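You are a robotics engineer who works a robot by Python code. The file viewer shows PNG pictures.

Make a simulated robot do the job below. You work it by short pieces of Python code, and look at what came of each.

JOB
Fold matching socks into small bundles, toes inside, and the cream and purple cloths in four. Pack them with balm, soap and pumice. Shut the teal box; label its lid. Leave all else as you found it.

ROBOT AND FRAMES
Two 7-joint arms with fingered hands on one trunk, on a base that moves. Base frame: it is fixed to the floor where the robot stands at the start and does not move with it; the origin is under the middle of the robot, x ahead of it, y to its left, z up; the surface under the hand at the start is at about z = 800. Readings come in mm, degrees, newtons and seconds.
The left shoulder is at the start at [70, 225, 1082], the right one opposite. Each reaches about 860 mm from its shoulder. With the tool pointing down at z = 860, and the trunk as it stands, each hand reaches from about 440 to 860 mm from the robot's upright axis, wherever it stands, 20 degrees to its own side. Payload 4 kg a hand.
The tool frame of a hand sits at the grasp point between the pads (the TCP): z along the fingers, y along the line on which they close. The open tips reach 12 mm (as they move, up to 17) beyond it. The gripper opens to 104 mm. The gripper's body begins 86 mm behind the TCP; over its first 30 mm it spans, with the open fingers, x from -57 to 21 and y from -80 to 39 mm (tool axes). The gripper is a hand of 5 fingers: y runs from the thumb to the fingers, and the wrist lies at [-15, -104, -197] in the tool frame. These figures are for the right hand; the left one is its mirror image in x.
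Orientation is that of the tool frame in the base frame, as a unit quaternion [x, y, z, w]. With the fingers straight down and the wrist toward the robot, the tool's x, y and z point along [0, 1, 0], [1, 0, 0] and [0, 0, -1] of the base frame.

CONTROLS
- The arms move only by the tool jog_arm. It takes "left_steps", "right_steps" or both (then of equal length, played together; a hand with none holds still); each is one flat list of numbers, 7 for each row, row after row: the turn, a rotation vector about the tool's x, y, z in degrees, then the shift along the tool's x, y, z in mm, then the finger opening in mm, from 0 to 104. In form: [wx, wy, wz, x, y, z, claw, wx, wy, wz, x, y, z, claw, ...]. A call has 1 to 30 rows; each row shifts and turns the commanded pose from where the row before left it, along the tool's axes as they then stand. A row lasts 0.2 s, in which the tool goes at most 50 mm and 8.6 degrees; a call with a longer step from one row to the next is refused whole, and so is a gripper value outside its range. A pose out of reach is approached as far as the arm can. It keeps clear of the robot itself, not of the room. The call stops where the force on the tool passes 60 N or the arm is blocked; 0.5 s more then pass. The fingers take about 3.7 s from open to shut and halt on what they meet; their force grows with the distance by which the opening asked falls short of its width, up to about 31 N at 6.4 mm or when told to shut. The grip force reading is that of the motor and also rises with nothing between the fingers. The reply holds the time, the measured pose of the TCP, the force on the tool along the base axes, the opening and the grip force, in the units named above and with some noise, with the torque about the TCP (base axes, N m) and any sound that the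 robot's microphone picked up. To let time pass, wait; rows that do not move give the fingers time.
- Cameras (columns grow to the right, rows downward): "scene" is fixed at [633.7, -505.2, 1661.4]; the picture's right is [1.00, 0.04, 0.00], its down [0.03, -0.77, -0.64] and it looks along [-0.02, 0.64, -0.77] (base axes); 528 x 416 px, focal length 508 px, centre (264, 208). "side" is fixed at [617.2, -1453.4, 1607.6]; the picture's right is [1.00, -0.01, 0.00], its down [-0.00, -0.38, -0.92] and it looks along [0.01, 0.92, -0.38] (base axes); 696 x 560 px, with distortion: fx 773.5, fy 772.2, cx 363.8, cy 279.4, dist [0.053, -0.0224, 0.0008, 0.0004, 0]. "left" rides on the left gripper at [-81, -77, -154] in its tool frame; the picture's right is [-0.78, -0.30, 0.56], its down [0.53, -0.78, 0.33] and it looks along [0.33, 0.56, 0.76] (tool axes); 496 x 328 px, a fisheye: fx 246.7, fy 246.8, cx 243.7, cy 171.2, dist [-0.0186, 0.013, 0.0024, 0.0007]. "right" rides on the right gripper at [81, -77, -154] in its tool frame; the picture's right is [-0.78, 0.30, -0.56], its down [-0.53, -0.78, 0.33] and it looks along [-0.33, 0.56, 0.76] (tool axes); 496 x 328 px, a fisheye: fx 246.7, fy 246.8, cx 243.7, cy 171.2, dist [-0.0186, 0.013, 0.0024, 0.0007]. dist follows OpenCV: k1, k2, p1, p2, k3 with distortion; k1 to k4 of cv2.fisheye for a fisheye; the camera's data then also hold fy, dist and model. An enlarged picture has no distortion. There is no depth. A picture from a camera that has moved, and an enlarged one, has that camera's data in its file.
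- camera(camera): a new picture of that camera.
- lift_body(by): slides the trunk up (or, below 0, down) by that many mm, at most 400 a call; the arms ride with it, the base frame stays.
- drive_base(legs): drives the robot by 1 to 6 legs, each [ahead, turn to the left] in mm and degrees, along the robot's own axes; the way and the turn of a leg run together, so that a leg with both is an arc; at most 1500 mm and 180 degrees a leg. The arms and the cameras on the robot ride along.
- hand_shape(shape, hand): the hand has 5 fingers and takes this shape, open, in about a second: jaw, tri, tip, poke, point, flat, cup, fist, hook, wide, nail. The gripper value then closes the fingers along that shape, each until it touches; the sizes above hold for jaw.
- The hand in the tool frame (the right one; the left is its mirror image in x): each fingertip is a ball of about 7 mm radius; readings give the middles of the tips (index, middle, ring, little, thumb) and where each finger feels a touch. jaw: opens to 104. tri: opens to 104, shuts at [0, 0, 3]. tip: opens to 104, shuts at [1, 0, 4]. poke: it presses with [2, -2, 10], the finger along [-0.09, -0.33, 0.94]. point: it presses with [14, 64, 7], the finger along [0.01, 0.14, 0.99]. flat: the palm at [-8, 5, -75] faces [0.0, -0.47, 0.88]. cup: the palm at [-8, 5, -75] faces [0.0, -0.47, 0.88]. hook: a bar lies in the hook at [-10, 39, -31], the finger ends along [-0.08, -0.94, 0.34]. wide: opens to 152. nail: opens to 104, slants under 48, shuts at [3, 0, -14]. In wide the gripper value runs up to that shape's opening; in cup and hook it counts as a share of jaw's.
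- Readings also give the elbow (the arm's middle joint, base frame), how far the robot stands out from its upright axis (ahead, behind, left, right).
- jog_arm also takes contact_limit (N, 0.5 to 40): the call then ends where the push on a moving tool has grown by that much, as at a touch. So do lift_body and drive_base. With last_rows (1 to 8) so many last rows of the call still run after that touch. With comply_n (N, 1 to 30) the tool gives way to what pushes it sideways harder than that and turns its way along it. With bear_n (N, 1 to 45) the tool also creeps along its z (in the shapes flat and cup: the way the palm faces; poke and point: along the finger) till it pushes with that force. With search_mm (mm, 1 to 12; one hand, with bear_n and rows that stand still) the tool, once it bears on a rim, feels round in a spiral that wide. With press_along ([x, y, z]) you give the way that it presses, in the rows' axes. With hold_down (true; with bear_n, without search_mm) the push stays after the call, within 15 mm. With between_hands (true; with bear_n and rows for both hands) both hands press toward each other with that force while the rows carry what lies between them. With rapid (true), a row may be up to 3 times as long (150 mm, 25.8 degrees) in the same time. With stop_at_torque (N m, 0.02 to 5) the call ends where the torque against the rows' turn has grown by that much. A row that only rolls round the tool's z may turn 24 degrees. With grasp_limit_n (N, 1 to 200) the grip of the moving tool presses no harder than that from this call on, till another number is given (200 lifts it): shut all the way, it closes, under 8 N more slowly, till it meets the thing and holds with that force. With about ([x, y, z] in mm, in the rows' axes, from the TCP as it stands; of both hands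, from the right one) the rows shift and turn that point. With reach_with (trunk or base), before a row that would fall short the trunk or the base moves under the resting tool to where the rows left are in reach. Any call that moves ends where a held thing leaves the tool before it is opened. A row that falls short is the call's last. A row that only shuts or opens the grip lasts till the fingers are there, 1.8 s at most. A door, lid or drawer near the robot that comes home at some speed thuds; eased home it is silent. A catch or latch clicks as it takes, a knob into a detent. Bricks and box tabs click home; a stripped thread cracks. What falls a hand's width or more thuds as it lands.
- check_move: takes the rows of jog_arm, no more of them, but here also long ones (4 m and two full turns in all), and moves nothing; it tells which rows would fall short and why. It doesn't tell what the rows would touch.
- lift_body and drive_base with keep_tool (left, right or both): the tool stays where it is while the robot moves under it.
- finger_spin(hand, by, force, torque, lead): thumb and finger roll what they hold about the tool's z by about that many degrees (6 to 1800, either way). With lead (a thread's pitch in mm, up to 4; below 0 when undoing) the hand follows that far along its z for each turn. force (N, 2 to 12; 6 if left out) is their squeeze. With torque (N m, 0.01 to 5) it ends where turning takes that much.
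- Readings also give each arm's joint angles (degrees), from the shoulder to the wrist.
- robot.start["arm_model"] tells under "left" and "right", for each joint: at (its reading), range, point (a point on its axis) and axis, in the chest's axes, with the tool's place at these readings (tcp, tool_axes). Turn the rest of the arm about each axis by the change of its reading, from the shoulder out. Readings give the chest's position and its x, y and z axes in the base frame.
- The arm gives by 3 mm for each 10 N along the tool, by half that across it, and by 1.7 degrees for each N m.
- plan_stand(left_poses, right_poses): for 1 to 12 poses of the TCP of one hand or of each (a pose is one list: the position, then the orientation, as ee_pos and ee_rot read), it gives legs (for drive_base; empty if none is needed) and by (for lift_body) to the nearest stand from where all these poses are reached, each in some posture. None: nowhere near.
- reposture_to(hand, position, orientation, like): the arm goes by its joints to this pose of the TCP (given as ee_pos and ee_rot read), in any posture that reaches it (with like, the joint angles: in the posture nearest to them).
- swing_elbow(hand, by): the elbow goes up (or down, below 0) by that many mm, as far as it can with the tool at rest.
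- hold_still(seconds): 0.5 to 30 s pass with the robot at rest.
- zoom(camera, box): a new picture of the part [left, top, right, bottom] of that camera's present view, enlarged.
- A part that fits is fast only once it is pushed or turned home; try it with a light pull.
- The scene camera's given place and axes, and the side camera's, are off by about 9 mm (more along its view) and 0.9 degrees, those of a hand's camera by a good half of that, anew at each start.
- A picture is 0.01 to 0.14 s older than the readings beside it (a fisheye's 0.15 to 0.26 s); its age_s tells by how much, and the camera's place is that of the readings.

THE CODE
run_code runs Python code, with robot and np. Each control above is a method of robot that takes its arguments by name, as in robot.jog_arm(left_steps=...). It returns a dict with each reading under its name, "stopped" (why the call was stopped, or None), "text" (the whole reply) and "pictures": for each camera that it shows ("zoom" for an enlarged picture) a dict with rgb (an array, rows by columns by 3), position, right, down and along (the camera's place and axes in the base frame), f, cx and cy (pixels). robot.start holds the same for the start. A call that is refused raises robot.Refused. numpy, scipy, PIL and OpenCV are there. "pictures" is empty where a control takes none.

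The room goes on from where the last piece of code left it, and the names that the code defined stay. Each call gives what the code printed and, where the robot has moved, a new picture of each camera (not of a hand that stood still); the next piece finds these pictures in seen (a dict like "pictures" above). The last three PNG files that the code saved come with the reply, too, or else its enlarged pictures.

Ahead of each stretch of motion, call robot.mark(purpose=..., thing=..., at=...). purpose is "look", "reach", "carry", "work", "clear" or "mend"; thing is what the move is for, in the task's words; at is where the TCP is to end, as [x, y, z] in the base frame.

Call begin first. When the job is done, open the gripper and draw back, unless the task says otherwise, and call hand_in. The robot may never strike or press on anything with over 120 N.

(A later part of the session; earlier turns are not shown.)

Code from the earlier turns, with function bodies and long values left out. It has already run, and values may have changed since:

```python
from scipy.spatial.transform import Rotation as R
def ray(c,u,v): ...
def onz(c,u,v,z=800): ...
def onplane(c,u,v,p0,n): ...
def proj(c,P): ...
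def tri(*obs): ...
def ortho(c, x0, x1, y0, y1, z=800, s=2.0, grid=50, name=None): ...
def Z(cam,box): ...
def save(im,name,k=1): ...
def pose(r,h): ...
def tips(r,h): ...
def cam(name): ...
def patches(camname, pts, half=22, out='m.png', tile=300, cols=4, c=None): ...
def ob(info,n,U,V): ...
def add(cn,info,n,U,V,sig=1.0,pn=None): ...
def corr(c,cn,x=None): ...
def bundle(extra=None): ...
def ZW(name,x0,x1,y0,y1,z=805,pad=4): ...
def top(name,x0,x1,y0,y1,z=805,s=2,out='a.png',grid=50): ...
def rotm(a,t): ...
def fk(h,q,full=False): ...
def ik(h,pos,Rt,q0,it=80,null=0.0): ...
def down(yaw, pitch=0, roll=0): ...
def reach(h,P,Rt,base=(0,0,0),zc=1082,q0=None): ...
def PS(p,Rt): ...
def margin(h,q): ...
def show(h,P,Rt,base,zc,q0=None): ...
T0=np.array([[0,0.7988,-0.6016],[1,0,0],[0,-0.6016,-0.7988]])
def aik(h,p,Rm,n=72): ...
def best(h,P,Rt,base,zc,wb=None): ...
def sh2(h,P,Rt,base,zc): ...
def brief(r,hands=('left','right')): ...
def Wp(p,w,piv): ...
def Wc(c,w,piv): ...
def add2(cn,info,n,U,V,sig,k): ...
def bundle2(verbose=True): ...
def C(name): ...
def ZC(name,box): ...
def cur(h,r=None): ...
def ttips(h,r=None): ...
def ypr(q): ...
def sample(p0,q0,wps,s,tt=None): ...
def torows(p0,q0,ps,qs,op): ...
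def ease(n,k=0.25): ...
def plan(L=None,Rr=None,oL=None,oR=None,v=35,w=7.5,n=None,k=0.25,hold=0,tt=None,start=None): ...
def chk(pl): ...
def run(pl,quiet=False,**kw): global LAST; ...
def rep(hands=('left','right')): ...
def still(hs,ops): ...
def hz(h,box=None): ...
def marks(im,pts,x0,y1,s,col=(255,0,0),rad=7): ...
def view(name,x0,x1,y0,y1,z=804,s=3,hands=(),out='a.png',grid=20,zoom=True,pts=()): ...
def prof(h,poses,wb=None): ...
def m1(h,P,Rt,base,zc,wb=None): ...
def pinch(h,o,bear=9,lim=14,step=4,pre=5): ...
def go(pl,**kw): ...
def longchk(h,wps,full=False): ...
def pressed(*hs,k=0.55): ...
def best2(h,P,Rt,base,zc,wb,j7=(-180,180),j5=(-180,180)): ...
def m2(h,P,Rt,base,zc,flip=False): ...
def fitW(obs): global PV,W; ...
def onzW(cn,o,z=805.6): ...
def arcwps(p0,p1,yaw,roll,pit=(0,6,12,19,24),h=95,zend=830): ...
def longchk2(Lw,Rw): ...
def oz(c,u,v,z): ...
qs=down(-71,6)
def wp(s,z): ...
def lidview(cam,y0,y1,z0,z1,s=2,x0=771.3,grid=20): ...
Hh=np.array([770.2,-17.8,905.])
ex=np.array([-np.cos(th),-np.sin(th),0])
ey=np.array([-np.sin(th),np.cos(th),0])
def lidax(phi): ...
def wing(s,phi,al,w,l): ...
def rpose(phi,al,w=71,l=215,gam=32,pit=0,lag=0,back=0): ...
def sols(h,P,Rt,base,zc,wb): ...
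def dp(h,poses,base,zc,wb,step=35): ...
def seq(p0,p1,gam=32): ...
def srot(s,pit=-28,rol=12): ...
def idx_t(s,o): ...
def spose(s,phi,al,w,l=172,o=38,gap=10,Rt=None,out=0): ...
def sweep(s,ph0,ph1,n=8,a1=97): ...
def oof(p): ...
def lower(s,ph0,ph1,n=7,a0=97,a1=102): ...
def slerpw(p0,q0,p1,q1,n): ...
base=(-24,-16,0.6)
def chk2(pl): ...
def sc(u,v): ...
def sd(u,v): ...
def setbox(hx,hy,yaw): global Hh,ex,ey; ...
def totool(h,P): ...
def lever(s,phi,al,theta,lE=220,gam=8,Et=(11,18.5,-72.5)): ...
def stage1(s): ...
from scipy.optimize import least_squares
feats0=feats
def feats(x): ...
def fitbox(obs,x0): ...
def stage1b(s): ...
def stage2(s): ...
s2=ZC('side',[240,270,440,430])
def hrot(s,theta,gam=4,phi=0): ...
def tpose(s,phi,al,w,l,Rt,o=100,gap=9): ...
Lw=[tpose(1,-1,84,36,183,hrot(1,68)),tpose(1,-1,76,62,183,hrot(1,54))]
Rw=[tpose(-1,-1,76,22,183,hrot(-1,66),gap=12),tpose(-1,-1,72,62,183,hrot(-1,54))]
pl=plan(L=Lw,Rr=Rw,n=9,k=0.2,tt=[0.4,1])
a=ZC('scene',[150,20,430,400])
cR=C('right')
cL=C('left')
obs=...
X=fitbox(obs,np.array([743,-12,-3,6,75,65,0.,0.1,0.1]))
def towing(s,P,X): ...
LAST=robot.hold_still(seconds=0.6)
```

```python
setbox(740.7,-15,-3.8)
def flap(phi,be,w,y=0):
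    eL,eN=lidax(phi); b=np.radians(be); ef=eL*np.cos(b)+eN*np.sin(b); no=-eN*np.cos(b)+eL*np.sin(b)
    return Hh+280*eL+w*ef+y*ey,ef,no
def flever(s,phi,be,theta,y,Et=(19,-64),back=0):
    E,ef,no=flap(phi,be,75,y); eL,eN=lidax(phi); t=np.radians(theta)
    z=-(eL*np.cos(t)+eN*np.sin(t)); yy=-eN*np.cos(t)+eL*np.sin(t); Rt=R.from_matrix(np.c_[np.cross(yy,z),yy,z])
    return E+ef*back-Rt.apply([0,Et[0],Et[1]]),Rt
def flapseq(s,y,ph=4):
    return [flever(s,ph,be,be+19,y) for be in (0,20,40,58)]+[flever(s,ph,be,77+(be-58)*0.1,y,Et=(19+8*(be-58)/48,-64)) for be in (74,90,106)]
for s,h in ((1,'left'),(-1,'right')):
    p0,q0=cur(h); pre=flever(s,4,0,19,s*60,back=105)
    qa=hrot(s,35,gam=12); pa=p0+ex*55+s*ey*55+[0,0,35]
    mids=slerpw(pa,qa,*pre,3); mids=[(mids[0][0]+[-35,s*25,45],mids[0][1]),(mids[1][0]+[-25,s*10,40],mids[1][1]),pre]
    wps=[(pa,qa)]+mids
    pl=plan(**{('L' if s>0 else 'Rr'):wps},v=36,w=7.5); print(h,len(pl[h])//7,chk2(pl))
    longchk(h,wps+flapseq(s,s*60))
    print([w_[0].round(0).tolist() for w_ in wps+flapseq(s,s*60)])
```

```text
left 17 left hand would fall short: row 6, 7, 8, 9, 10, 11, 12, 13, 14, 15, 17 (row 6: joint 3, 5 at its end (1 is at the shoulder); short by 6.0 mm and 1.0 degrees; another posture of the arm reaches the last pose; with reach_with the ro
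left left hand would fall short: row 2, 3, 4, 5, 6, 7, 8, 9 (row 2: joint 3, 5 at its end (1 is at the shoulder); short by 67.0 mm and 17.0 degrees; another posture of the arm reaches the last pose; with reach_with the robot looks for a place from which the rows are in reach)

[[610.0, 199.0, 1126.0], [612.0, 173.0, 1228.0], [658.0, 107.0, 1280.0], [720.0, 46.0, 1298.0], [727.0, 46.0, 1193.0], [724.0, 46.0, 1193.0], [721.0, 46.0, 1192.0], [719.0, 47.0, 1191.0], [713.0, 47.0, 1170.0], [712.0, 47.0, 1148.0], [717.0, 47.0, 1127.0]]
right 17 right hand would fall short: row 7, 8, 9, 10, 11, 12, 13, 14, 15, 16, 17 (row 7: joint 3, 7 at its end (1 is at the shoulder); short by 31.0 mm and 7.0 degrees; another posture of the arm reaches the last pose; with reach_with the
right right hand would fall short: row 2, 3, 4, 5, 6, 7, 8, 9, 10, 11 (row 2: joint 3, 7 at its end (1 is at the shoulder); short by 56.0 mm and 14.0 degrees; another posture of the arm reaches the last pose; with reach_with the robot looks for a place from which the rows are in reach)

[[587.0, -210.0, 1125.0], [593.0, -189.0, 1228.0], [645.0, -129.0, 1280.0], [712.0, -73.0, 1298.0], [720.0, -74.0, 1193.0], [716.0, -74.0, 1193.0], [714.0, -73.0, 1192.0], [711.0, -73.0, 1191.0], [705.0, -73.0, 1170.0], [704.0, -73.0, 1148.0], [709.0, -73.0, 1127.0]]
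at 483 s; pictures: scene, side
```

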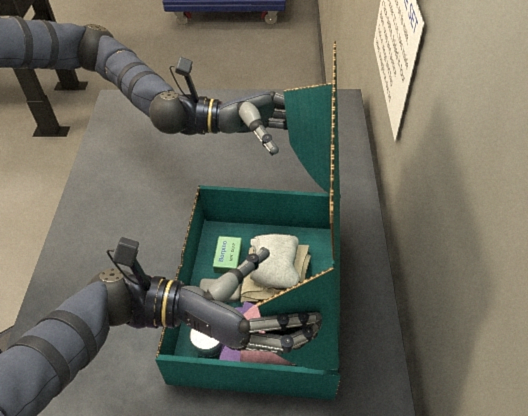

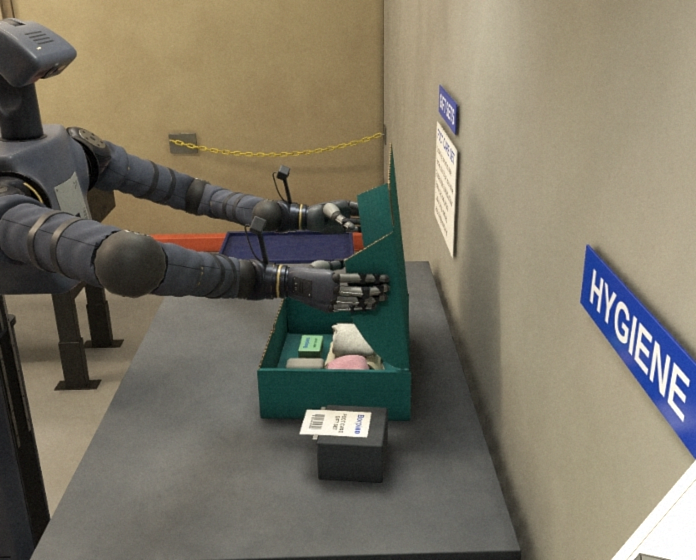

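```python
def flapseq(s,y,ph=5):
    return [flever(s,ph,be,th_,y,Et=(27,-62)) for be,th_ in ((0,46),(12,53),(24,61),(38,68),(55,74),(72,78),(90,81),(106,83))]
for s,h in ((1,'left'),(-1,'right')):
  for ga,tha in ((0,40),(-5,30),(4,50)):
    p0,q0=cur(h); y=s*70; pre=flever(s,5,0,50,y,Et=(27,-62),back=75)
    pre=(pre[0]+ex*15,pre[1])
    qa=hrot(s,tha,gam=ga); pa=p0+ex*60+s*ey*45+[0,0,30]
    mids=slerpw(pa,qa,*pre,3); mids=[(mids[0][0]+[-35,s*15,35],mids[0][1]),(mids[1][0]+[-30,s*5,30],mids[1][1]),pre]
    wps=[(pa,qa)]+mids
    pl=plan(**{('L' if s>0 else 'Rr'):wps},v=36,w=7.5); print(h,ga,tha,len(pl[h])//7,chk2(pl))
  longchk(h,wps+flapseq(s,y))
  print([w_[0].round(0).tolist() for w_ in wps+flapseq(s,y)])
  for wb in (0,1):
    for zc in (1219,1350):
      m,path=dp(h,[pre]+flapseq(s,y),base,zc,wb); print(wb,zc,round(m),path[[0,3,-1]].tolist() if m>0 else '')
```

```text
left 0 40 18 left hand would fall short: row 9, 10, 11, 12, 13, 14, 15, 16, 18 (row 9: joint 3, 5 at its end (1 is at the shoulder); short by 21.0 mm and 8.0 degrees; another posture of the arm reaches the last pose; with reach_with the robot 
left -5 30 20 left hand would fall short: row 12, 13, 14, 15, 16, 17, 18, 20 (row 12: joint 3, 5 at its end (1 is at the shoulder); short by 22.0 mm and 8.0 degrees; another posture of the arm reaches the last pose; with reach_with the robot lo
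left 4 50 18 left hand would fall short: row 6, 7, 8, 9, 10, 11, 12, 13, 14, 15, 17 (row 6: joint 3, 5 at its end (1 is at the shoulder); short by 11.0 mm and 3.0 degrees; another posture of the arm reaches the last pose; with reach_with the r
left left hand would fall short: row 2, 3, 4, 5, 6, 7, 8, 9 (row 2: joint 3, 5 at its end (1 is at the shoulder); short by 68.0 mm and 22.0 degrees; another posture of the arm reaches the last pose; with reach_with the robot looks for a place from which the rows are in reach)

[[604.0, 190.0, 1121.0], [610.0, 160.0, 1208.0], [657.0, 106.0, 1254.0], [728.0, 56.0, 1276.0], [746.0, 55.0, 1199.0], [737.0, 55.0, 1200.0], [730.0, 56.0, 1200.0], [721.0, 56.0, 1195.0], [712.0, 57.0, 1183.0], [706.0, 57.0, 1166.0], [706.0, 57.0, 1146.0], [712.0, 57.0, 1128.0]]
0 1219 46 [[101, 27, -92, 88, 10, -57, 87], [74, 26, -73, 89, -24, -55, 88], [65, 23, -86, 79, -66, -66, 122]]
0 1350 34 [[84, 28, -89, 89, -9, -58, 94], [68, 25, -86, 82, -41, -57, 109], [49, 14, -77, 57, -90, -66, 138]]
1 1219 -1 
1 1350 3 [[46, 4, -28, 89, 161, 45, -144], [33, -2, -21, 82, 126, 21, -121], [27, -13, -3, 57, -3, 40, -8]]
right 0 40 18 right hand would fall short: row 9, 10, 11, 12, 13, 14, 15, 16, 17, 18 (row 9: joint 3, 7 at its end (1 is at the shoulder); short by 7.0 mm and 3.0 degrees; another posture of the arm reaches the last pose; with reach_with the ro
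right -5 30 20 right hand would fall short: row 11, 12, 13, 14, 15, 16, 17, 18, 19 (row 11: joint 3, 7 at its end (1 is at the shoulder); short by 13.0 mm and 6.0 degrees; another posture of the arm reaches the last pose; with reach_with the rob
right 4 50 18 right hand would fall short: row 9, 10, 11, 12, 13, 14, 15, 16, 17, 18 (row 9: joint 3, 7 at its end (1 is at the shoulder); short by 5.0 mm and 2.0 degrees; another posture of the arm reaches the last pose; with reach_with the ro
right right hand would fall short: row 3, 4, 5, 6, 7, 8, 9, 10, 11, 12 (row 3: joint 3, 7 at its end (1 is at the shoulder); short by 73.0 mm and 26.0 degrees; another posture of the arm reaches the last pose; with reach_with the robot looks for a place from which the rows are in reach)

[[582.0, -199.0, 1120.0], [593.0, -176.0, 1207.0], [643.0, -127.0, 1254.0], [719.0, -84.0, 1276.0], [736.0, -85.0, 1199.0], [728.0, -84.0, 1200.0], [721.0, -84.0, 1200.0], [712.0, -83.0, 1195.0], [702.0, -83.0, 1183.0], [697.0, -82.0, 1166.0], [697.0, -82.0, 1146.0], [703.0, -83.0, 1128.0]]
0 1219 44 [[108, 24, -100, 90, 13, -68, 93], [76, 24, -77, 91, -24, -68, 88], [61, 21, -80, 80, -66, -71, 111]]
0 1350 36 [[71, 23, -73, 91, -15, -68, 80], [67, 23, -85, 84, -38, -68, 103], [53, 13, -86, 59, -76, -77, 129]]
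1 1219 9 [[56, -13, -13, 90, 153, 59, -163], [69, 22, -67, 91, 153, 65, -100], [95, 11, -134, 80, 154, 98, -44]]
1 1350 17 [[42, -5, -22, 91, 147, 49, -146], [74, 23, -96, 84, 147, 72, -71], [74, 7, -130, 59, 143, 96, -39]]
at 483 s; pictures: scene, side
```

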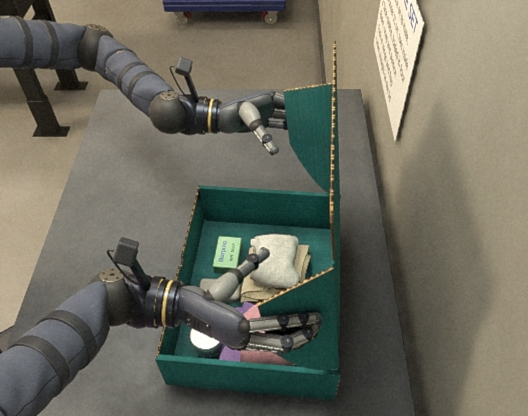

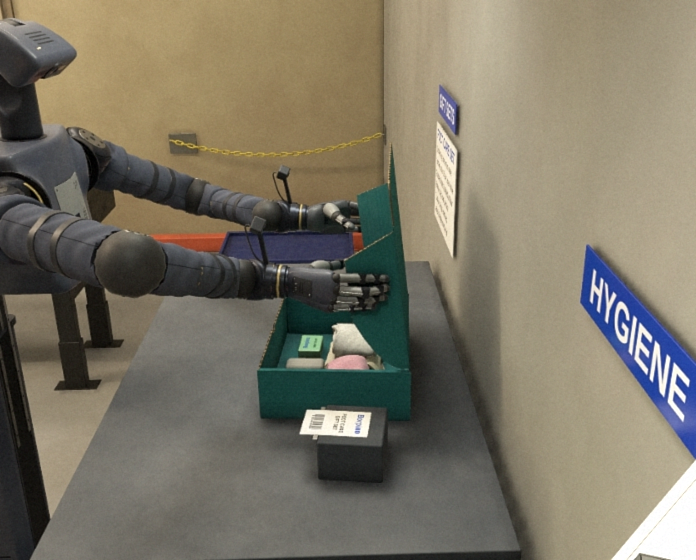

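```python
def fk(h,q,base=(-24,-16,0.6),zc=1219):
    s=1 if h=='left' else -1
    Rs=R.from_euler('YXZ',[-q[0],s*q[1],s*q[2]],degrees=True); Re=R.from_rotvec([0,-np.radians(q[3]),0])
    Rw=Rs*Re*R.from_euler('ZYZ',[s*q[4],-q[5],s*q[6]],degrees=True)
    Wr=np.array([69.8,225*s,0])+Rs.apply(np.array([20,0,-330.])+Re.apply([-20,0,-310.]))
    p=Wr+Rw.apply([-35.3,-15*s,-220.4]); Rb=R.from_euler('z',base[2],degrees=True)
    return Rb.apply(p)+[base[0],base[1],zc], Rb*R.from_matrix(Rw.as_matrix()@T0)
p,q=fk('left',LAST['left_joint angles']); print(p.round(1),cur('left')[0].round(1),ypr(q))
def handpts(h,P,Rt,o=104):
    s=-1 if h=='left' else 1
    L_=[(6,o/2+7,3),(-28,o/2+8,0),(-43,o/2+5,-19),(0,-o/2-8,2),(6,o/4+38,-35),(-40,o/4+38,-45),(10,22,-78),(-48,18,-75),(0,-45,-60),(81,-77,-154),(-15,-104,-197)]
    return P+Rt.apply(np.array(L_,float)*[s,1,1])
def boxpts(phi,aL,aR,be):
    pts=[wing(s,phi,al,w,l)[0] for s,al in ((1,aL),(-1,aR)) for w in np.linspace(0,95,8) for l in np.linspace(100,271-w/3,12)]
    eL,eN=lidax(phi); pts+=[Hh+l*eL+y*ey for l in np.linspace(0,280,20) for y in np.linspace(-170,170,24)]
    pts+=[flap(phi,be,w,y)[0] for w in np.linspace(0,75,6) for y in np.linspace(-165,165,24)]
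    return np.array(pts)
BP=boxpts(5,68,68,0)
y=70; pre=flever(1,5,0,50,y,Et=(27,-62),back=70); pre=(pre[0]+ex*25,pre[1])
p0,q0=cur('left'); qa=hrot(1,44,gam=2); pa=p0+ex*70+ey*30+[0,0,25]
Sa=sols('left',pa,qa,base,1219,1); qA=Sa[np.abs(Sa[:,:7]-LAST['left_joint angles']).max(1).argmin(),:7]
Sp=sols('left',*pre,base,1219,0); qP=Sp[np.abs(Sp[:,:3]-[85,28,-75]).max(1).argmin(),:7]; print(qA.round(0),qP.round(0))
for t in np.linspace(0,1,9):
    P,Rt=fk('left',qA+(qP-qA)*t); hp=handpts('left',P,Rt); print(round(t,2),P.round(0),ypr(Rt),'clear',np.linalg.norm(hp[:,None]-BP[None],axis=2).min().round(0))
```

```text
[ 661.7  142.7 1090.5] [ 661.   140.9 1091.1] [ 50.4   0.3 -86.2]
[ 48.  61. -61. 118. 163.  39.  -6.] [ 90.  27. -76.  91.   6. -60.  75.]
0.0 [ 593.  175. 1116.] [ 40.2   0.  -88. ] clear 15.0
0.12 [ 584.  114. 1174.] [ 27.9 -13.7 -93.6] clear 25.0
0.25 [ 563.   55. 1198.] [ 14.  -26.1 -89.4] clear 93.0
0.38 [ 548.    8. 1191.] [ -1.8 -34.  -75.7] clear 101.0
0.5 [ 554.  -20. 1168.] [-15.8 -36.  -56.3] clear 92.0
0.62 [ 586.  -25. 1148.] [-22.8 -34.8 -36.8] clear 66.0
0.75 [ 635.   -8. 1152.] [-21.8 -35.3 -19.9] clear 22.0
0.88 [ 686.   22. 1192.] [-15.  -41.6  -6.7] clear 6.0
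1.0 [ 719.   57. 1271.] [ -3.8 -55.    0. ] clear 33.0
at 483 s; pictures: none, as the robot has not moved
```

```python
qa=hrot(1,44,gam=2); pa=p0+ex*85+ey*45+[0,0,25]
Sa=sols('left',pa,qa,base,1219,1); qA=Sa[np.abs(Sa[:,:7]-LAST['left_joint angles']).max(1).argmin(),:7]
pm=np.array([625,85,1285.]); Sp=sols('left',pm,pre[1],base,1219,0); qP=Sp[np.abs(Sp[:,:3]-[80,35,-70]).max(1).argmin(),:7]; print(qA.round(0),qP.round(0))
ctrl=np.array([520,150,1200.]); wps=[(pa,qa)]
for t in np.linspace(0,1,13)[1:]:
    ql=qA+(qP-qA)*t; Pd=(1-t)**2*pa+2*t*(1-t)*ctrl+t*t*pm
    s_=least_squares(lambda x:np.r_[fk('left',np.r_[x,ql[4:]])[0]-Pd,0.3*(x-ql[:4])],ql[:4]); qq_=np.r_[s_.x,ql[4:]]
    P,Rt=fk('left',qq_); wps.append((P,Rt)); hp=handpts('left',P,Rt)
    print(qq_.round(0),P.round(0),ypr(Rt),'clear',np.linalg.norm(hp[:,None]-BP[None],axis=2).min().round(0),np.linalg.norm(hp[:,None]-handpts('right',*cur('right'))[None],axis=2).min().round(0))
wps.append(pre)
pl=plan(L=wps,v=34,w=7); print(len(pl['left'])//7,chk2(pl))
longchk('left',wps+flapseq(1,70))
```

```text
[ 44.  64. -57. 121. 162.  37.  -4.] [ 83.  35. -64. 113.   8. -74.  67.]
[ 45.  67. -59. 119. 150.  28.   2.] [ 570.  184. 1130.] [ 33.6  -9.  -87.7] clear 32.0 275.0
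[ 47.  68. -59. 116. 137.  19.   8.] [ 564.  177. 1144.] [ 26.2 -17.9 -84.4] clear 27.0 278.0
[ 51.  69. -59. 114. 124.  10.  14.] [ 560.  169. 1158.] [ 18.  -25.8 -77.9] clear 35.0 281.0
[ 55.  68. -58. 112. 111.   0.  19.] [ 558.  161. 1172.] [  8.8 -32.2 -68.4] clear 48.0 284.0
[ 60.  67. -57. 111.  98.  -9.  25.] [ 558.  153. 1186.] [ -0.7 -36.7 -56.4] clear 70.0 285.0
[ 65.  65. -56. 112.  85. -18.  31.] [ 561.  144. 1200.] [ -9.3 -39.2 -43.3] clear 91.0 280.0
[ 70.  62. -55. 113.  72. -27.  37.] [ 566.  135. 1214.] [-15.9 -40.5 -30.4] clear 96.0 276.0
[ 74.  58. -56. 114.  60. -37.  43.] [ 573.  126. 1228.] [-19.7 -41.5 -18.8] clear 89.0 275.0
[ 77.  54. -56. 116.  47. -46.  49.] [ 583.  116. 1243.] [-20.6 -43.1  -9.3] clear 85.0 271.0
[ 80.  48. -58. 117.  34. -55.  55.] [ 595.  106. 1257.] [-18.5 -45.9  -2.6] clear 85.0 263.0
[ 81.  42. -61. 116.  21. -64.  61.] [ 609.   96. 1271.] [-13.2 -49.9   0.8] clear 88.0 253.0
[ 83.  35. -64. 113.   8. -74.  67.] [ 625.   85. 1285.] [ -3.8 -55.   -0. ] clear 92.0 230.0
31 every row is in reach left 
left every row is in reach
at 483 s; pictures: scene, side
```

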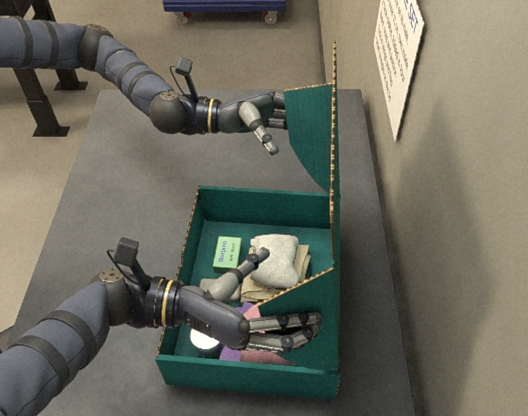

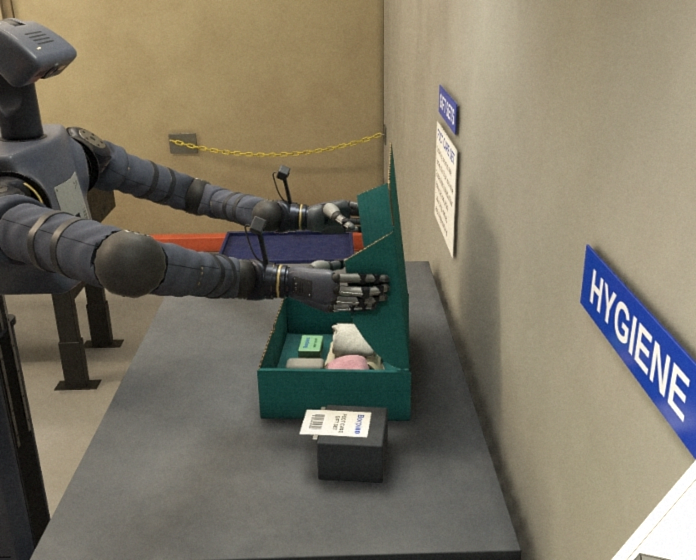

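```python
wps2=[(p0+ex*18+ey*24+[0,0,4],hrot(1,52,gam=3))]+wps
pl=plan(L=wps2,v=36,w=7.5,k=0.2); print(len(pl['left'])//7,chk2(pl))
robot.mark(purpose='reach',thing='flap',at=pre[0].round().tolist())
r=go(pl)
a=ZC('scene',[150,10,430,400]); save(a,'a.png',1.8)
cR=C('right'); cL=C('left'); save(cR,'b.png',1.6); save(cL,'c.png',1.6)
```

```text
27 every row is in reach left 
t 489.5 stopped: None
  left [ 718.6   55.  1270.2] ypr [ -4.1 -55.1   0.6] F [-1.   1.1  0.8] open 104.0 grip 0.1 q [87, 26, -72, 91, 5, -60, 72] elb [343.0, 332.0, 1211.0]
    right_touch : [[4.3, 43.7, 6.9], None, None, None, None]
    left joints allow a turn about the tool's z of : [50.0, -150.0]
at 490 s; pictures: scene, left, side, a.png, b.png, c.png
```

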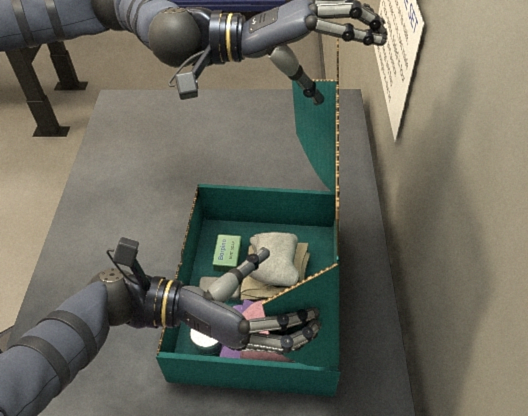

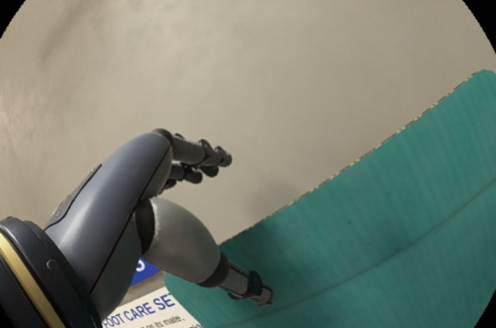

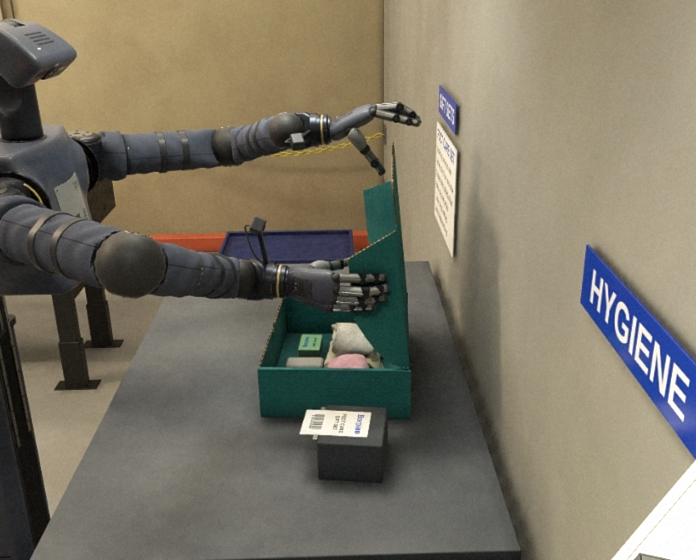

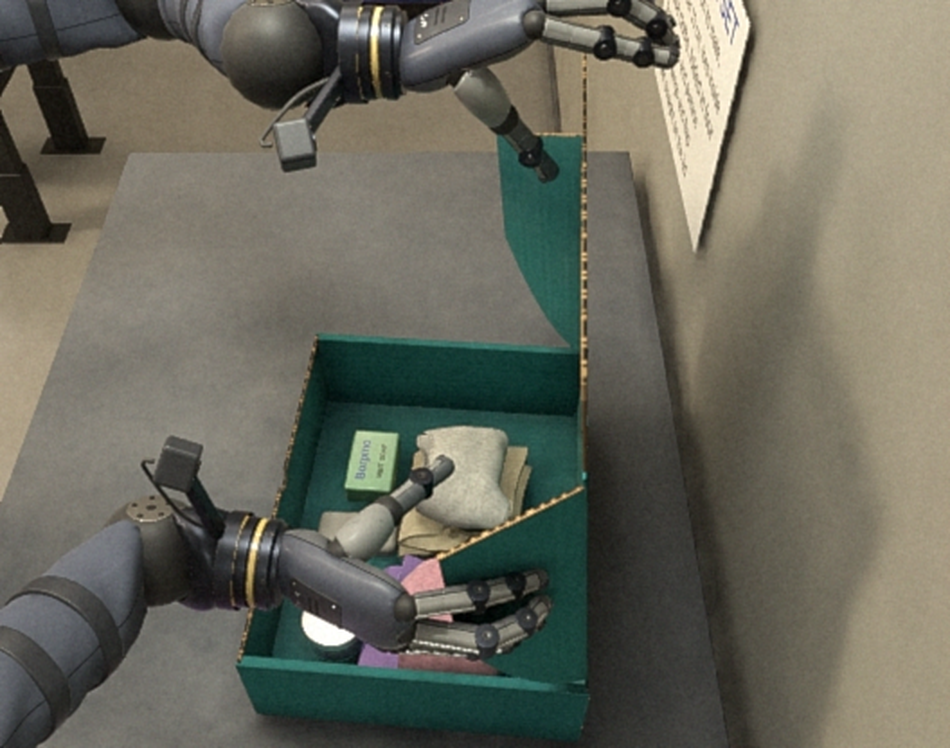

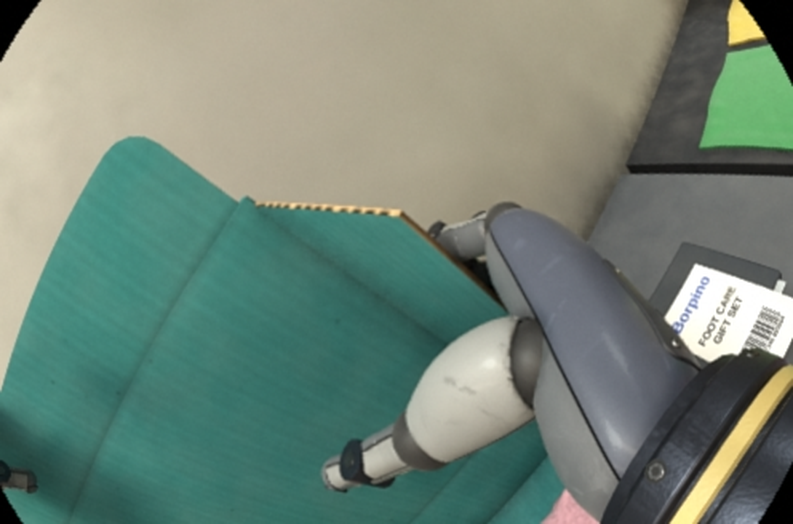

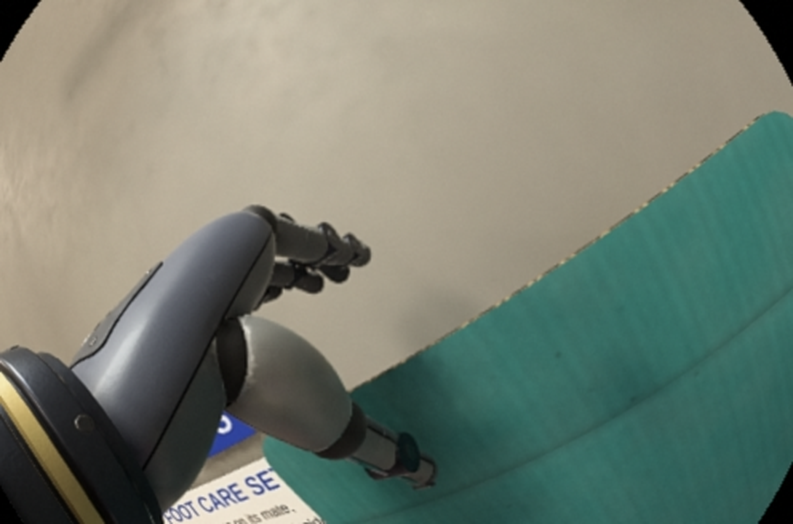

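```python
s4=ZC('side',[340,130,450,330]); save(s4,'a.png',1.6)
obs=[(a,316/1.8,334/1.8,'flt'),(a,237/1.8,661/1.8,'frt'),(a,579/1.8,738/1.8,'brb'),(a,256/1.8,712/1.8,'frb'),(a,498/1.8,137/1.8,'Lt'),(a,437/1.8,556/1.8,'Rt'),(a,580/1.8,489/1.8,'Rr'),(a,580/1.8,134/1.8,'Lr'),
 (cR,402/1.6,211/1.6,'Rt'),(cR,254/1.6,204/1.6,'Rr'),(cR,246/1.6,197/1.6,'cR')]
X=fitbox(obs,np.array([743,-12,-3,6,55,65,0.,0.0,0.0])); print({k:v.round(0) for k,v in feats(X).items()})
print(towing(-1,ttips('right'),X)); print(ttips('left').round(0))
```

```text
[740.8  -8.7  -3.6   5.3  57.4  69.9   0.    0.8   0.4] res [2.7 3.7 2.8 1.9 3.3 2.1 0.8 3.8 1.5 0.8 2.3]
{'frt': array([ 444., -175.,  905.]), 'flt': array([468., 193., 908.]), 'frb': array([ 446., -175.,  802.]), 'flb': array([470., 193., 805.]), 'hR': array([ 728., -193.,  908.]), 'brb': array([ 729., -193.,  807.]), 'Lt': array([ 648.,  216., 1141.]), 'Rt': array([ 612., -206., 1137.]), 'Lr': array([ 720.,  161., 1181.]), 'Rr': array([ 698., -180., 1178.]), 'cR': array([ 699., -178., 1187.]), 'cL': array([ 720.,  159., 1189.]), 'fR': array([ 692., -155., 1262.]), 'fL': array([ 711.,  136., 1265.])}
[[ 41. 194.   9.]
 [ 41. 178.  18.]
 [ 47. 162.  20.]
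 [ 68. 150.  23.]
 [ 75. 197. -94.]]
[[ 754.   46. 1315.]
 [ 757.   63. 1316.]
 [ 756.   80. 1319.]
 [ 739.   97. 1328.]
 [ 686.   57. 1219.]]
at 492 s; pictures: a.png
```

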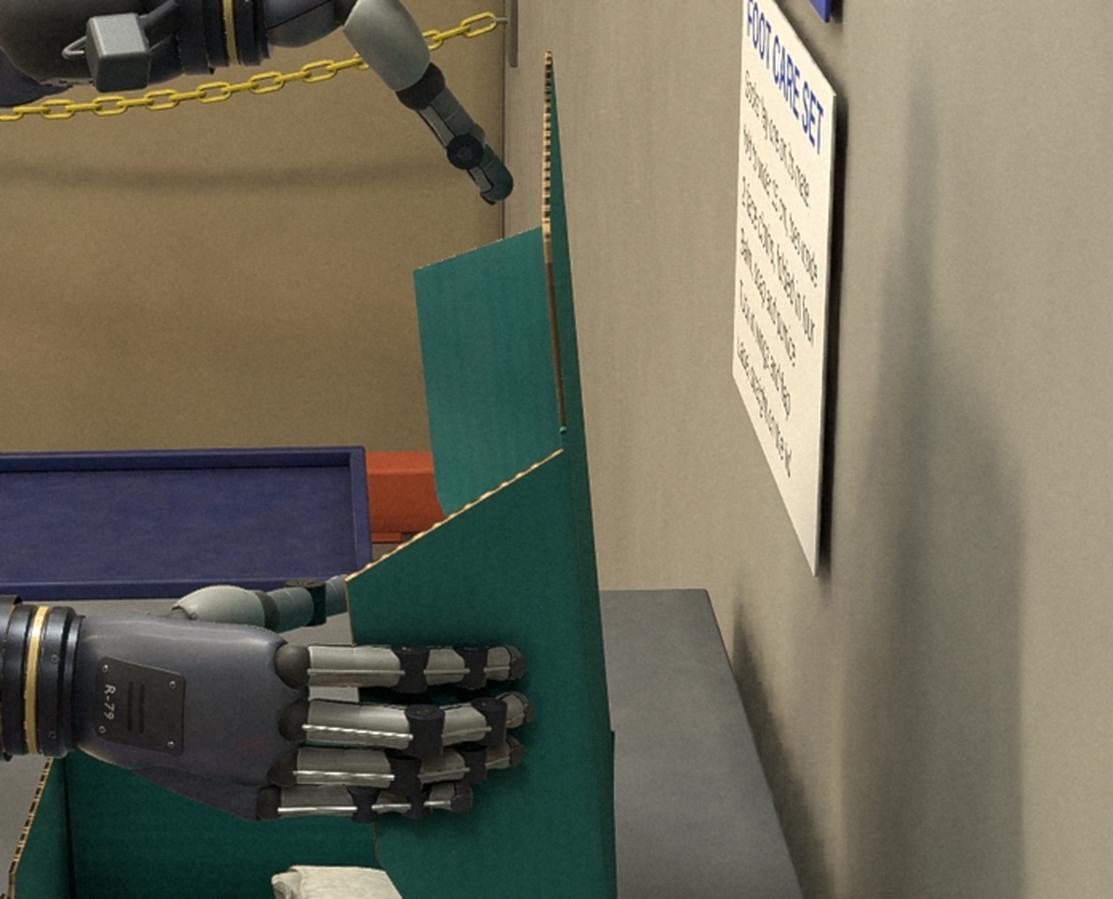

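```python
setbox(739.5,-9,-3.6); ph=6; yF=65
def thc(be): return np.degrees(np.arctan2(84,64)+np.arcsin((75*np.sin(np.radians(be))-9.5)/105.6))
c0=flever(1,ph,0,thc(0)-1,yF,Et=(24,-62),back=3)
seq1=[flever(1,ph,be,min(thc(be),80),yF,Et=(24,-62)) for be in (10,20,32,46,60)]
print(cur('left')[0].round(0),c0[0].round(0),[w_[0].round(0).tolist() for w_ in seq1])
robot.mark(purpose='reach',thing='flap',at=c0[0].round().tolist())
go(plan(L=[(c0[0]+ex*8+[0,0,30],c0[1]),c0],v=14),contact_limit=15)
robot.mark(purpose='work',thing='flap',at=seq1[-1][0].round().tolist())
r=go(plan(L=seq1,n=13,k=0.15),contact_limit=20)
s4=ZC('side',[320,120,450,300]); save(s4,'a.png',1.5)
```

```text
[ 719.   55. 1270.] [ 741.   56. 1204.] [[736.0, 56.0, 1204.0], [730.0, 57.0, 1205.0], [722.0, 57.0, 1204.0], [714.0, 58.0, 1199.0], [706.0, 58.0, 1186.0]]
t 495.5 stopped: None
  left [ 740.7   55.7 1205.2] ypr [ -4.1 -52.5   0.6] F [-1.2  1.   3.6] open 104.0 grip 0.1 q [82, 25, -74, 86, 0, -56, 75] elb [343.0, 325.0, 1182.0]
    left_touch : [None, None, None, [47.0, 23.6, -60.8], None]
    right_touch : [[4.8, 44.6, 5.8], None, None, None, None]
    left joints allow a turn about the tool's z of : [70.0, -140.0]
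t 498.9 stopped: None
  left [ 703.    58.1 1189.6] ypr [ -6.3 -85.7   2.9] F [-0.4  0.6  9.2] open 97.6 grip 0.1 q [65, 26, -76, 88, -60, -60, 109] elb [318.0, 330.0, 1097.0]
    left_touch : [[-9.9, 27.6, -56.0], None, None, [46.3, 28.3, -56.0], None]
    right_touch : [[6.1, 44.7, 6.9], None, None, None, None]
    left joints allow a turn about the tool's z of : [130.0, -150.0]
at 499 s; pictures: scene, left, side, a.png
```

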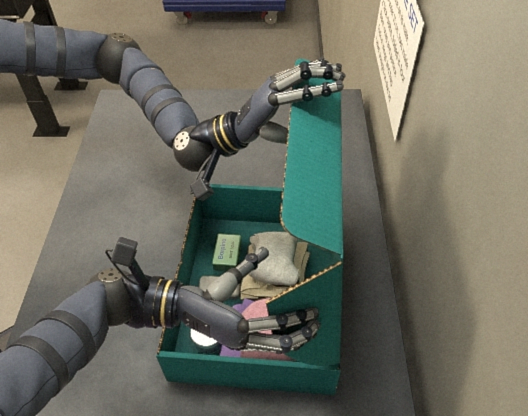

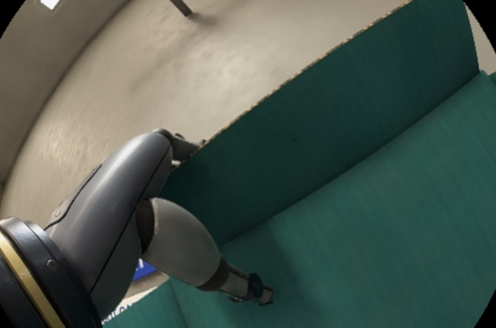

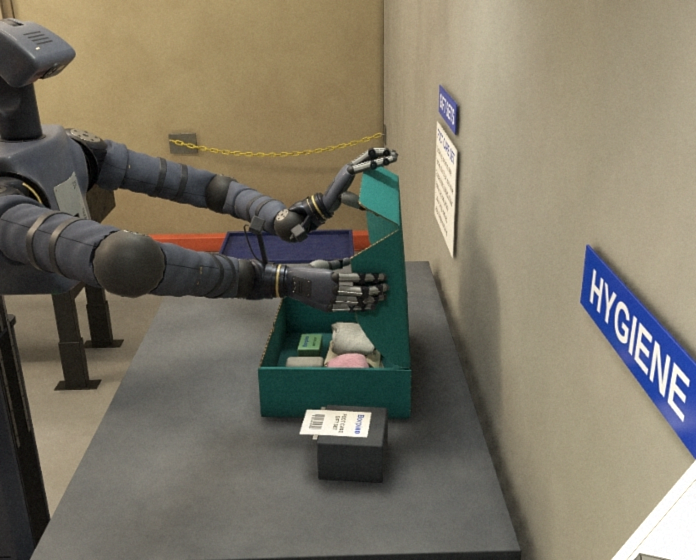

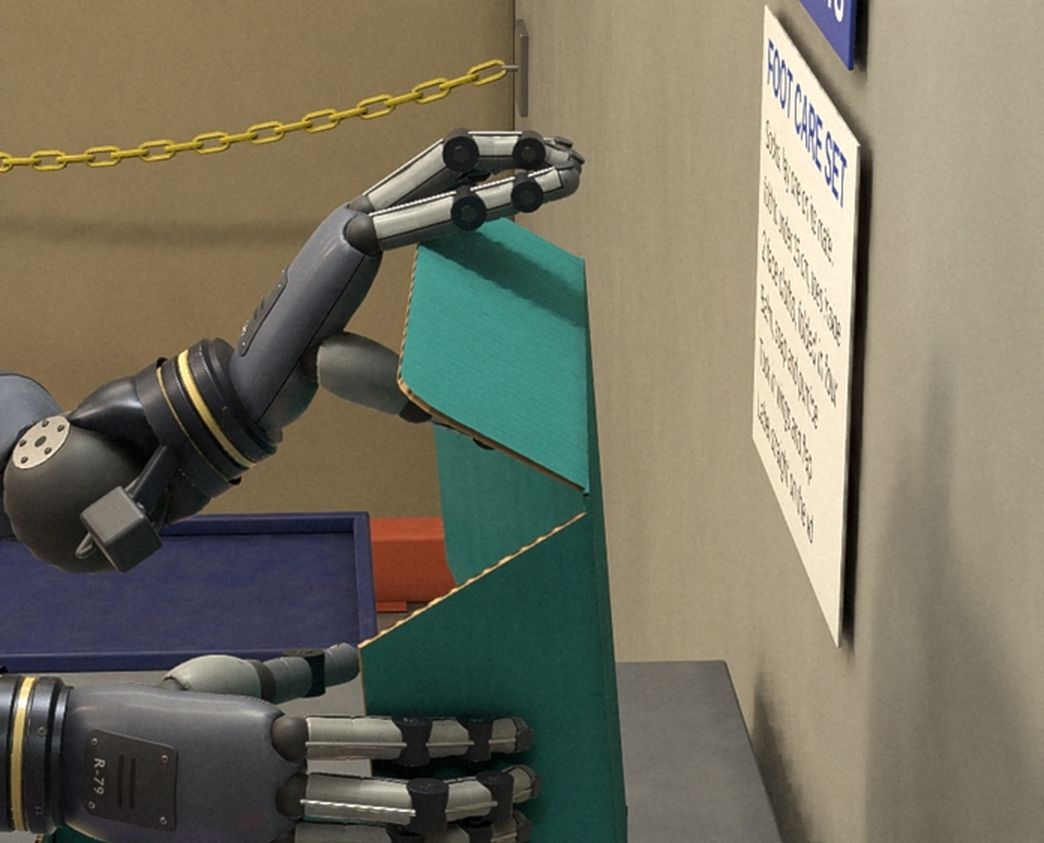

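```python
seq2=[flever(1,ph,be,th_,yF,Et=(28,-56)) for be,th_ in ((72,82),(86,85),(99,88),(111,91))]
print(cur('left')[0].round(0),[w_[0].round(0).tolist() for w_ in seq2])
robot.mark(purpose='work',thing='flap',at=seq2[-1][0].round().tolist())
r=go(plan(L=seq2,n=12,k=0.15),contact_limit=18)
s4=ZC('side',[320,140,450,320]); save(s4,'a.png',1.5)
a=ZC('scene',[150,10,430,400]); save(a,'b.png',1.8)
```

```text
[ 703.   58. 1190.] [[696.0, 59.0, 1169.0], [696.0, 59.0, 1154.0], [700.0, 59.0, 1140.0], [707.0, 58.0, 1128.0]]
t 502.3 stopped: None
  left [ 708.6   57.7 1125. ] ypr [ 175.4  -83.2 -178.9] F [-1.  -0.6  4.5] open 95.8 grip 0.0 q [61, 20, -82, 70, -81, -70, 130] elb [317.0, 296.0, 1066.0]
    left_touch : [None, None, None, [46.1, 28.1, -55.0], None]
    right_touch : [[5.2, 43.4, 7.8], None, None, None, None]
    left joints allow a turn about the tool's z of : [320.0, -120.0]
at 503 s; pictures: scene, left, side, a.png, b.png
```

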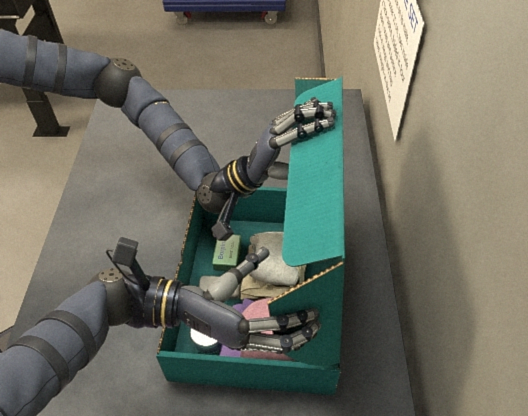

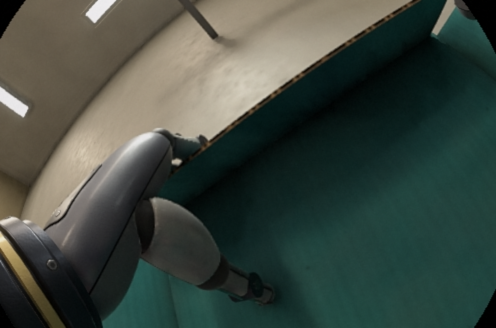

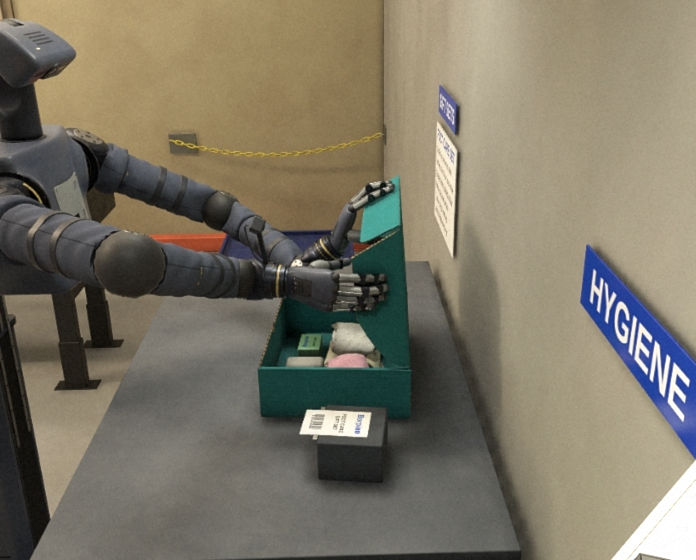

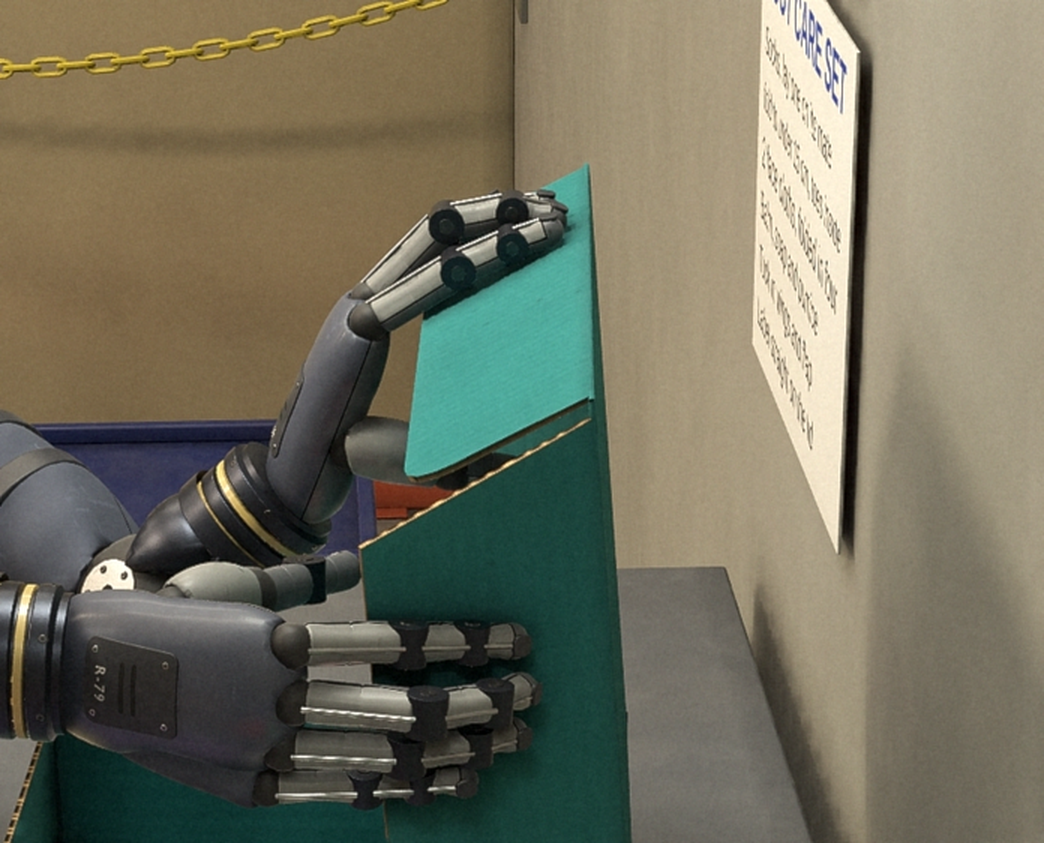

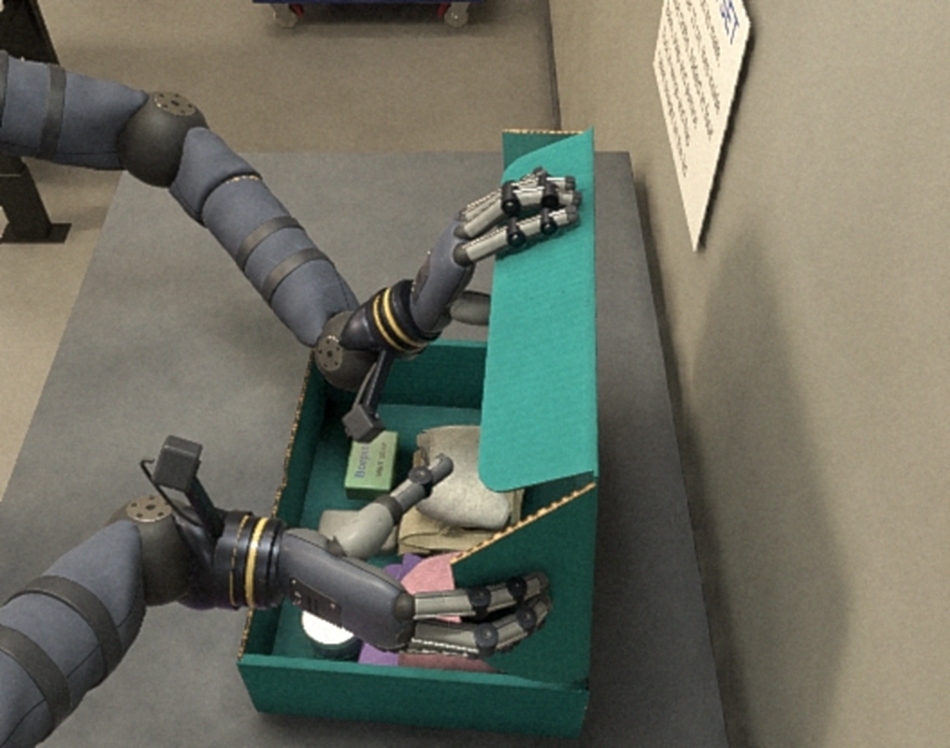

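```python
def hrot2(s,theta,rol): return R.from_rotvec(-ex*np.radians(rol)*s)*hrot(s,theta,gam=0)
def ipose(s,phi,al,w,l,Rt,o=100,gap=9,out=0):
    P,ew,no,eL=wing(s,phi,al,w,l); return P+no*gap+s*ey*out-Rt.apply([-6*s,o/2+4,3.5]),Rt
print(LAST['right_fingertips'],LAST['left_fingertips'])
rel=[flever(1,ph,be,th_,yF,Et=(28,-56)) for be,th_ in ((88,86),(66,81))]+[flever(1,ph,46,76,yF,Et=(28,-56),back=8)]
thL=44; QL=hrot2(1,thL,14)
preL=ipose(1,5,57,50,194,QL,out=22)
qm=[x[1] for x in slerpw((0,0,0),rel[-1][1],(0,0,0),QL,3)]
Lw=rel+[((635,95,1205),qm[0]),((575,165,1160),qm[1]),((590,200,1108),qm[2]),preL]
print([w_[0].round(0).tolist() for w_ in Lw])
BP=boxpts(5,57,68,58)
pl=plan(L=Lw,v=30,w=7.5,k=0.2); print(len(pl['left'])//7,chk2(pl))
ps,qs,_=sample(*cur('left'),Lw,np.linspace(0.2,1,17))
print([int(np.linalg.norm(handpts('left',p_,q_)[:,None]-BP[None],axis=2).min()) for p_,q_ in zip(ps,qs)])
QR=hrot2(-1,50,14)
def low(s,Q): return [ipose(s,5+3*t,70+31*t,45-6*t,194,Q) for t in (0,0.5,1)]+[ipose(s,p_,101,39,194,Q) for p_ in (20,32,44,54,62)]
longchk('left',Lw+low(1,QL)); longchk('right',low(-1,QR))
```

```text
[[4.6, 48.5, 6.6], [-10.9, 58.6, 4.2], [-27.6, 59.0, 0.8], [-42.8, 57.3, -18.5], [1.3, -59.9, 1.6]] [[-6.1, 57.9, 2.2], [10.6, 59.2, 4.3], [27.8, 59.8, 1.5], [44.2, 59.3, -19.8], [0.4, -59.8, 1.4]]
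Traceback (most recent call last):
  File "code165", line 10, in <module>
    print([w_[0].round(0).tolist() for w_ in Lw])
           ^^^^^^^^^^^
AttributeError: 'tuple' object has no attribute 'round'. Did you mean: 'count'?
at 503 s; pictures: none, as the robot has not moved
```

```python
def ipose(s,phi,al,w,l,Rt,gap=9,out=0):
    P,ew,no,eL=wing(s,phi,al,w,l); return P+no*gap+s*ey*out-Rt.apply([-6*s,57.5,3.5]),Rt
preL=ipose(1,5,57,50,194,QL,out=22)
Lw=rel+[((635,95,1205),qm[0]),((575,165,1160),qm[1]),((590,200,1108),qm[2]),preL]
print([np.round(w_[0]).tolist() for w_ in Lw])
BP=boxpts(5,57,68,58)
pl=plan(L=Lw,v=30,w=7.5,k=0.2); print(len(pl['left'])//7,chk2(pl))
ps,qs,_=sample(*cur('left'),Lw,np.linspace(0.2,1,17))
print([int(np.linalg.norm(handpts('left',p_,q_)[:,None]-BP[None],axis=2).min()) for p_,q_ in zip(ps,qs)])
QR=hrot2(-1,50,14)
def low(s,Q): return [ipose(s,5+3*t,70+31*t,45-6*t,194,Q) for t in (0,0.5,1)]+[ipose(s,p_,101,39,194,Q) for p_ in (20,32,44,54,62)]
longchk('left',Lw+low(1,QL)); longchk('right',low(-1,QR))
```

```text
[[697.0, 59.0, 1152.0], [698.0, 59.0, 1176.0], [701.0, 59.0, 1199.0], [635, 95, 1205], [575, 165, 1160], [590, 200, 1108], [654.0, 189.0, 1080.0]]
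20 every row is in reach left 
[27, 37, 35, 28, 26, 19, 31, 42, 56, 46, 37, 37, 27, 23, 15, 19, 29]
left every row is in reach

right every row is in reach
at 505 s; pictures: scene, side
```

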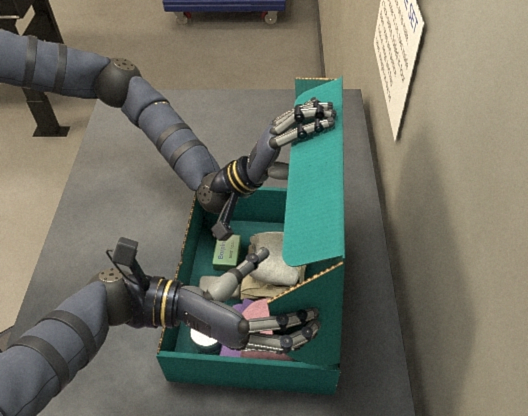

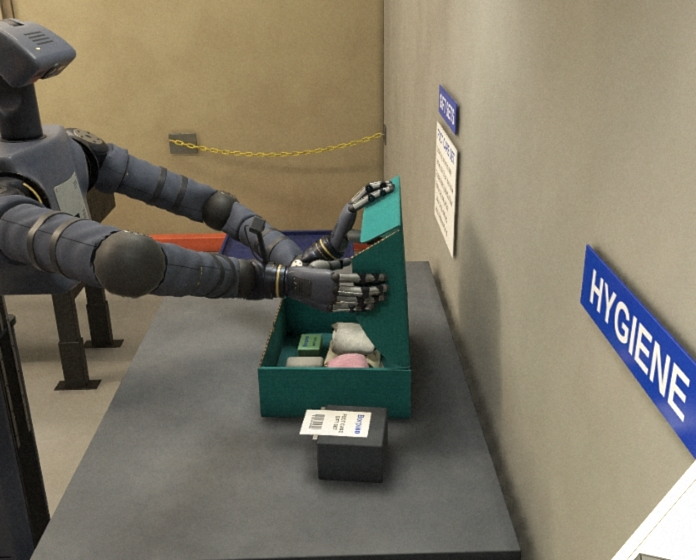

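```python
preL=ipose(1,5,57,50,194,QL,out=28)
Lw=rel+[((635,95,1205),qm[0]),((572,172,1162),qm[1]),((588,214,1110),qm[2]),preL]
robot.mark(purpose='reach',thing='left wing',at=preL[0].round().tolist())
r=go(plan(L=Lw,v=27,w=7,k=0.25))
a=ZC('scene',[150,10,430,400]); save(a,'a.png',1.8)
cR=C('right'); cL=C('left'); save(cR,'b.png',1.6); save(cL,'c.png',1.6)
```

```text
t 510.9 stopped: None
  left [ 656.1  194.7 1076.7] ypr [ 39.5  -9.9 -80.6] F [-0.3  0.6  0.1] open 95.8 grip 0.1 q [38, 49, -45, 102, -12, -26, 147] elb [188.0, 442.0, 1049.0]
    right_touch : [[9.6, 32.8, -46.0], None, None, None, None]
    left joints allow a turn about the tool's z of : [340.0, -170.0]
at 512 s; pictures: scene, left, side, a.png, b.png, c.png
```

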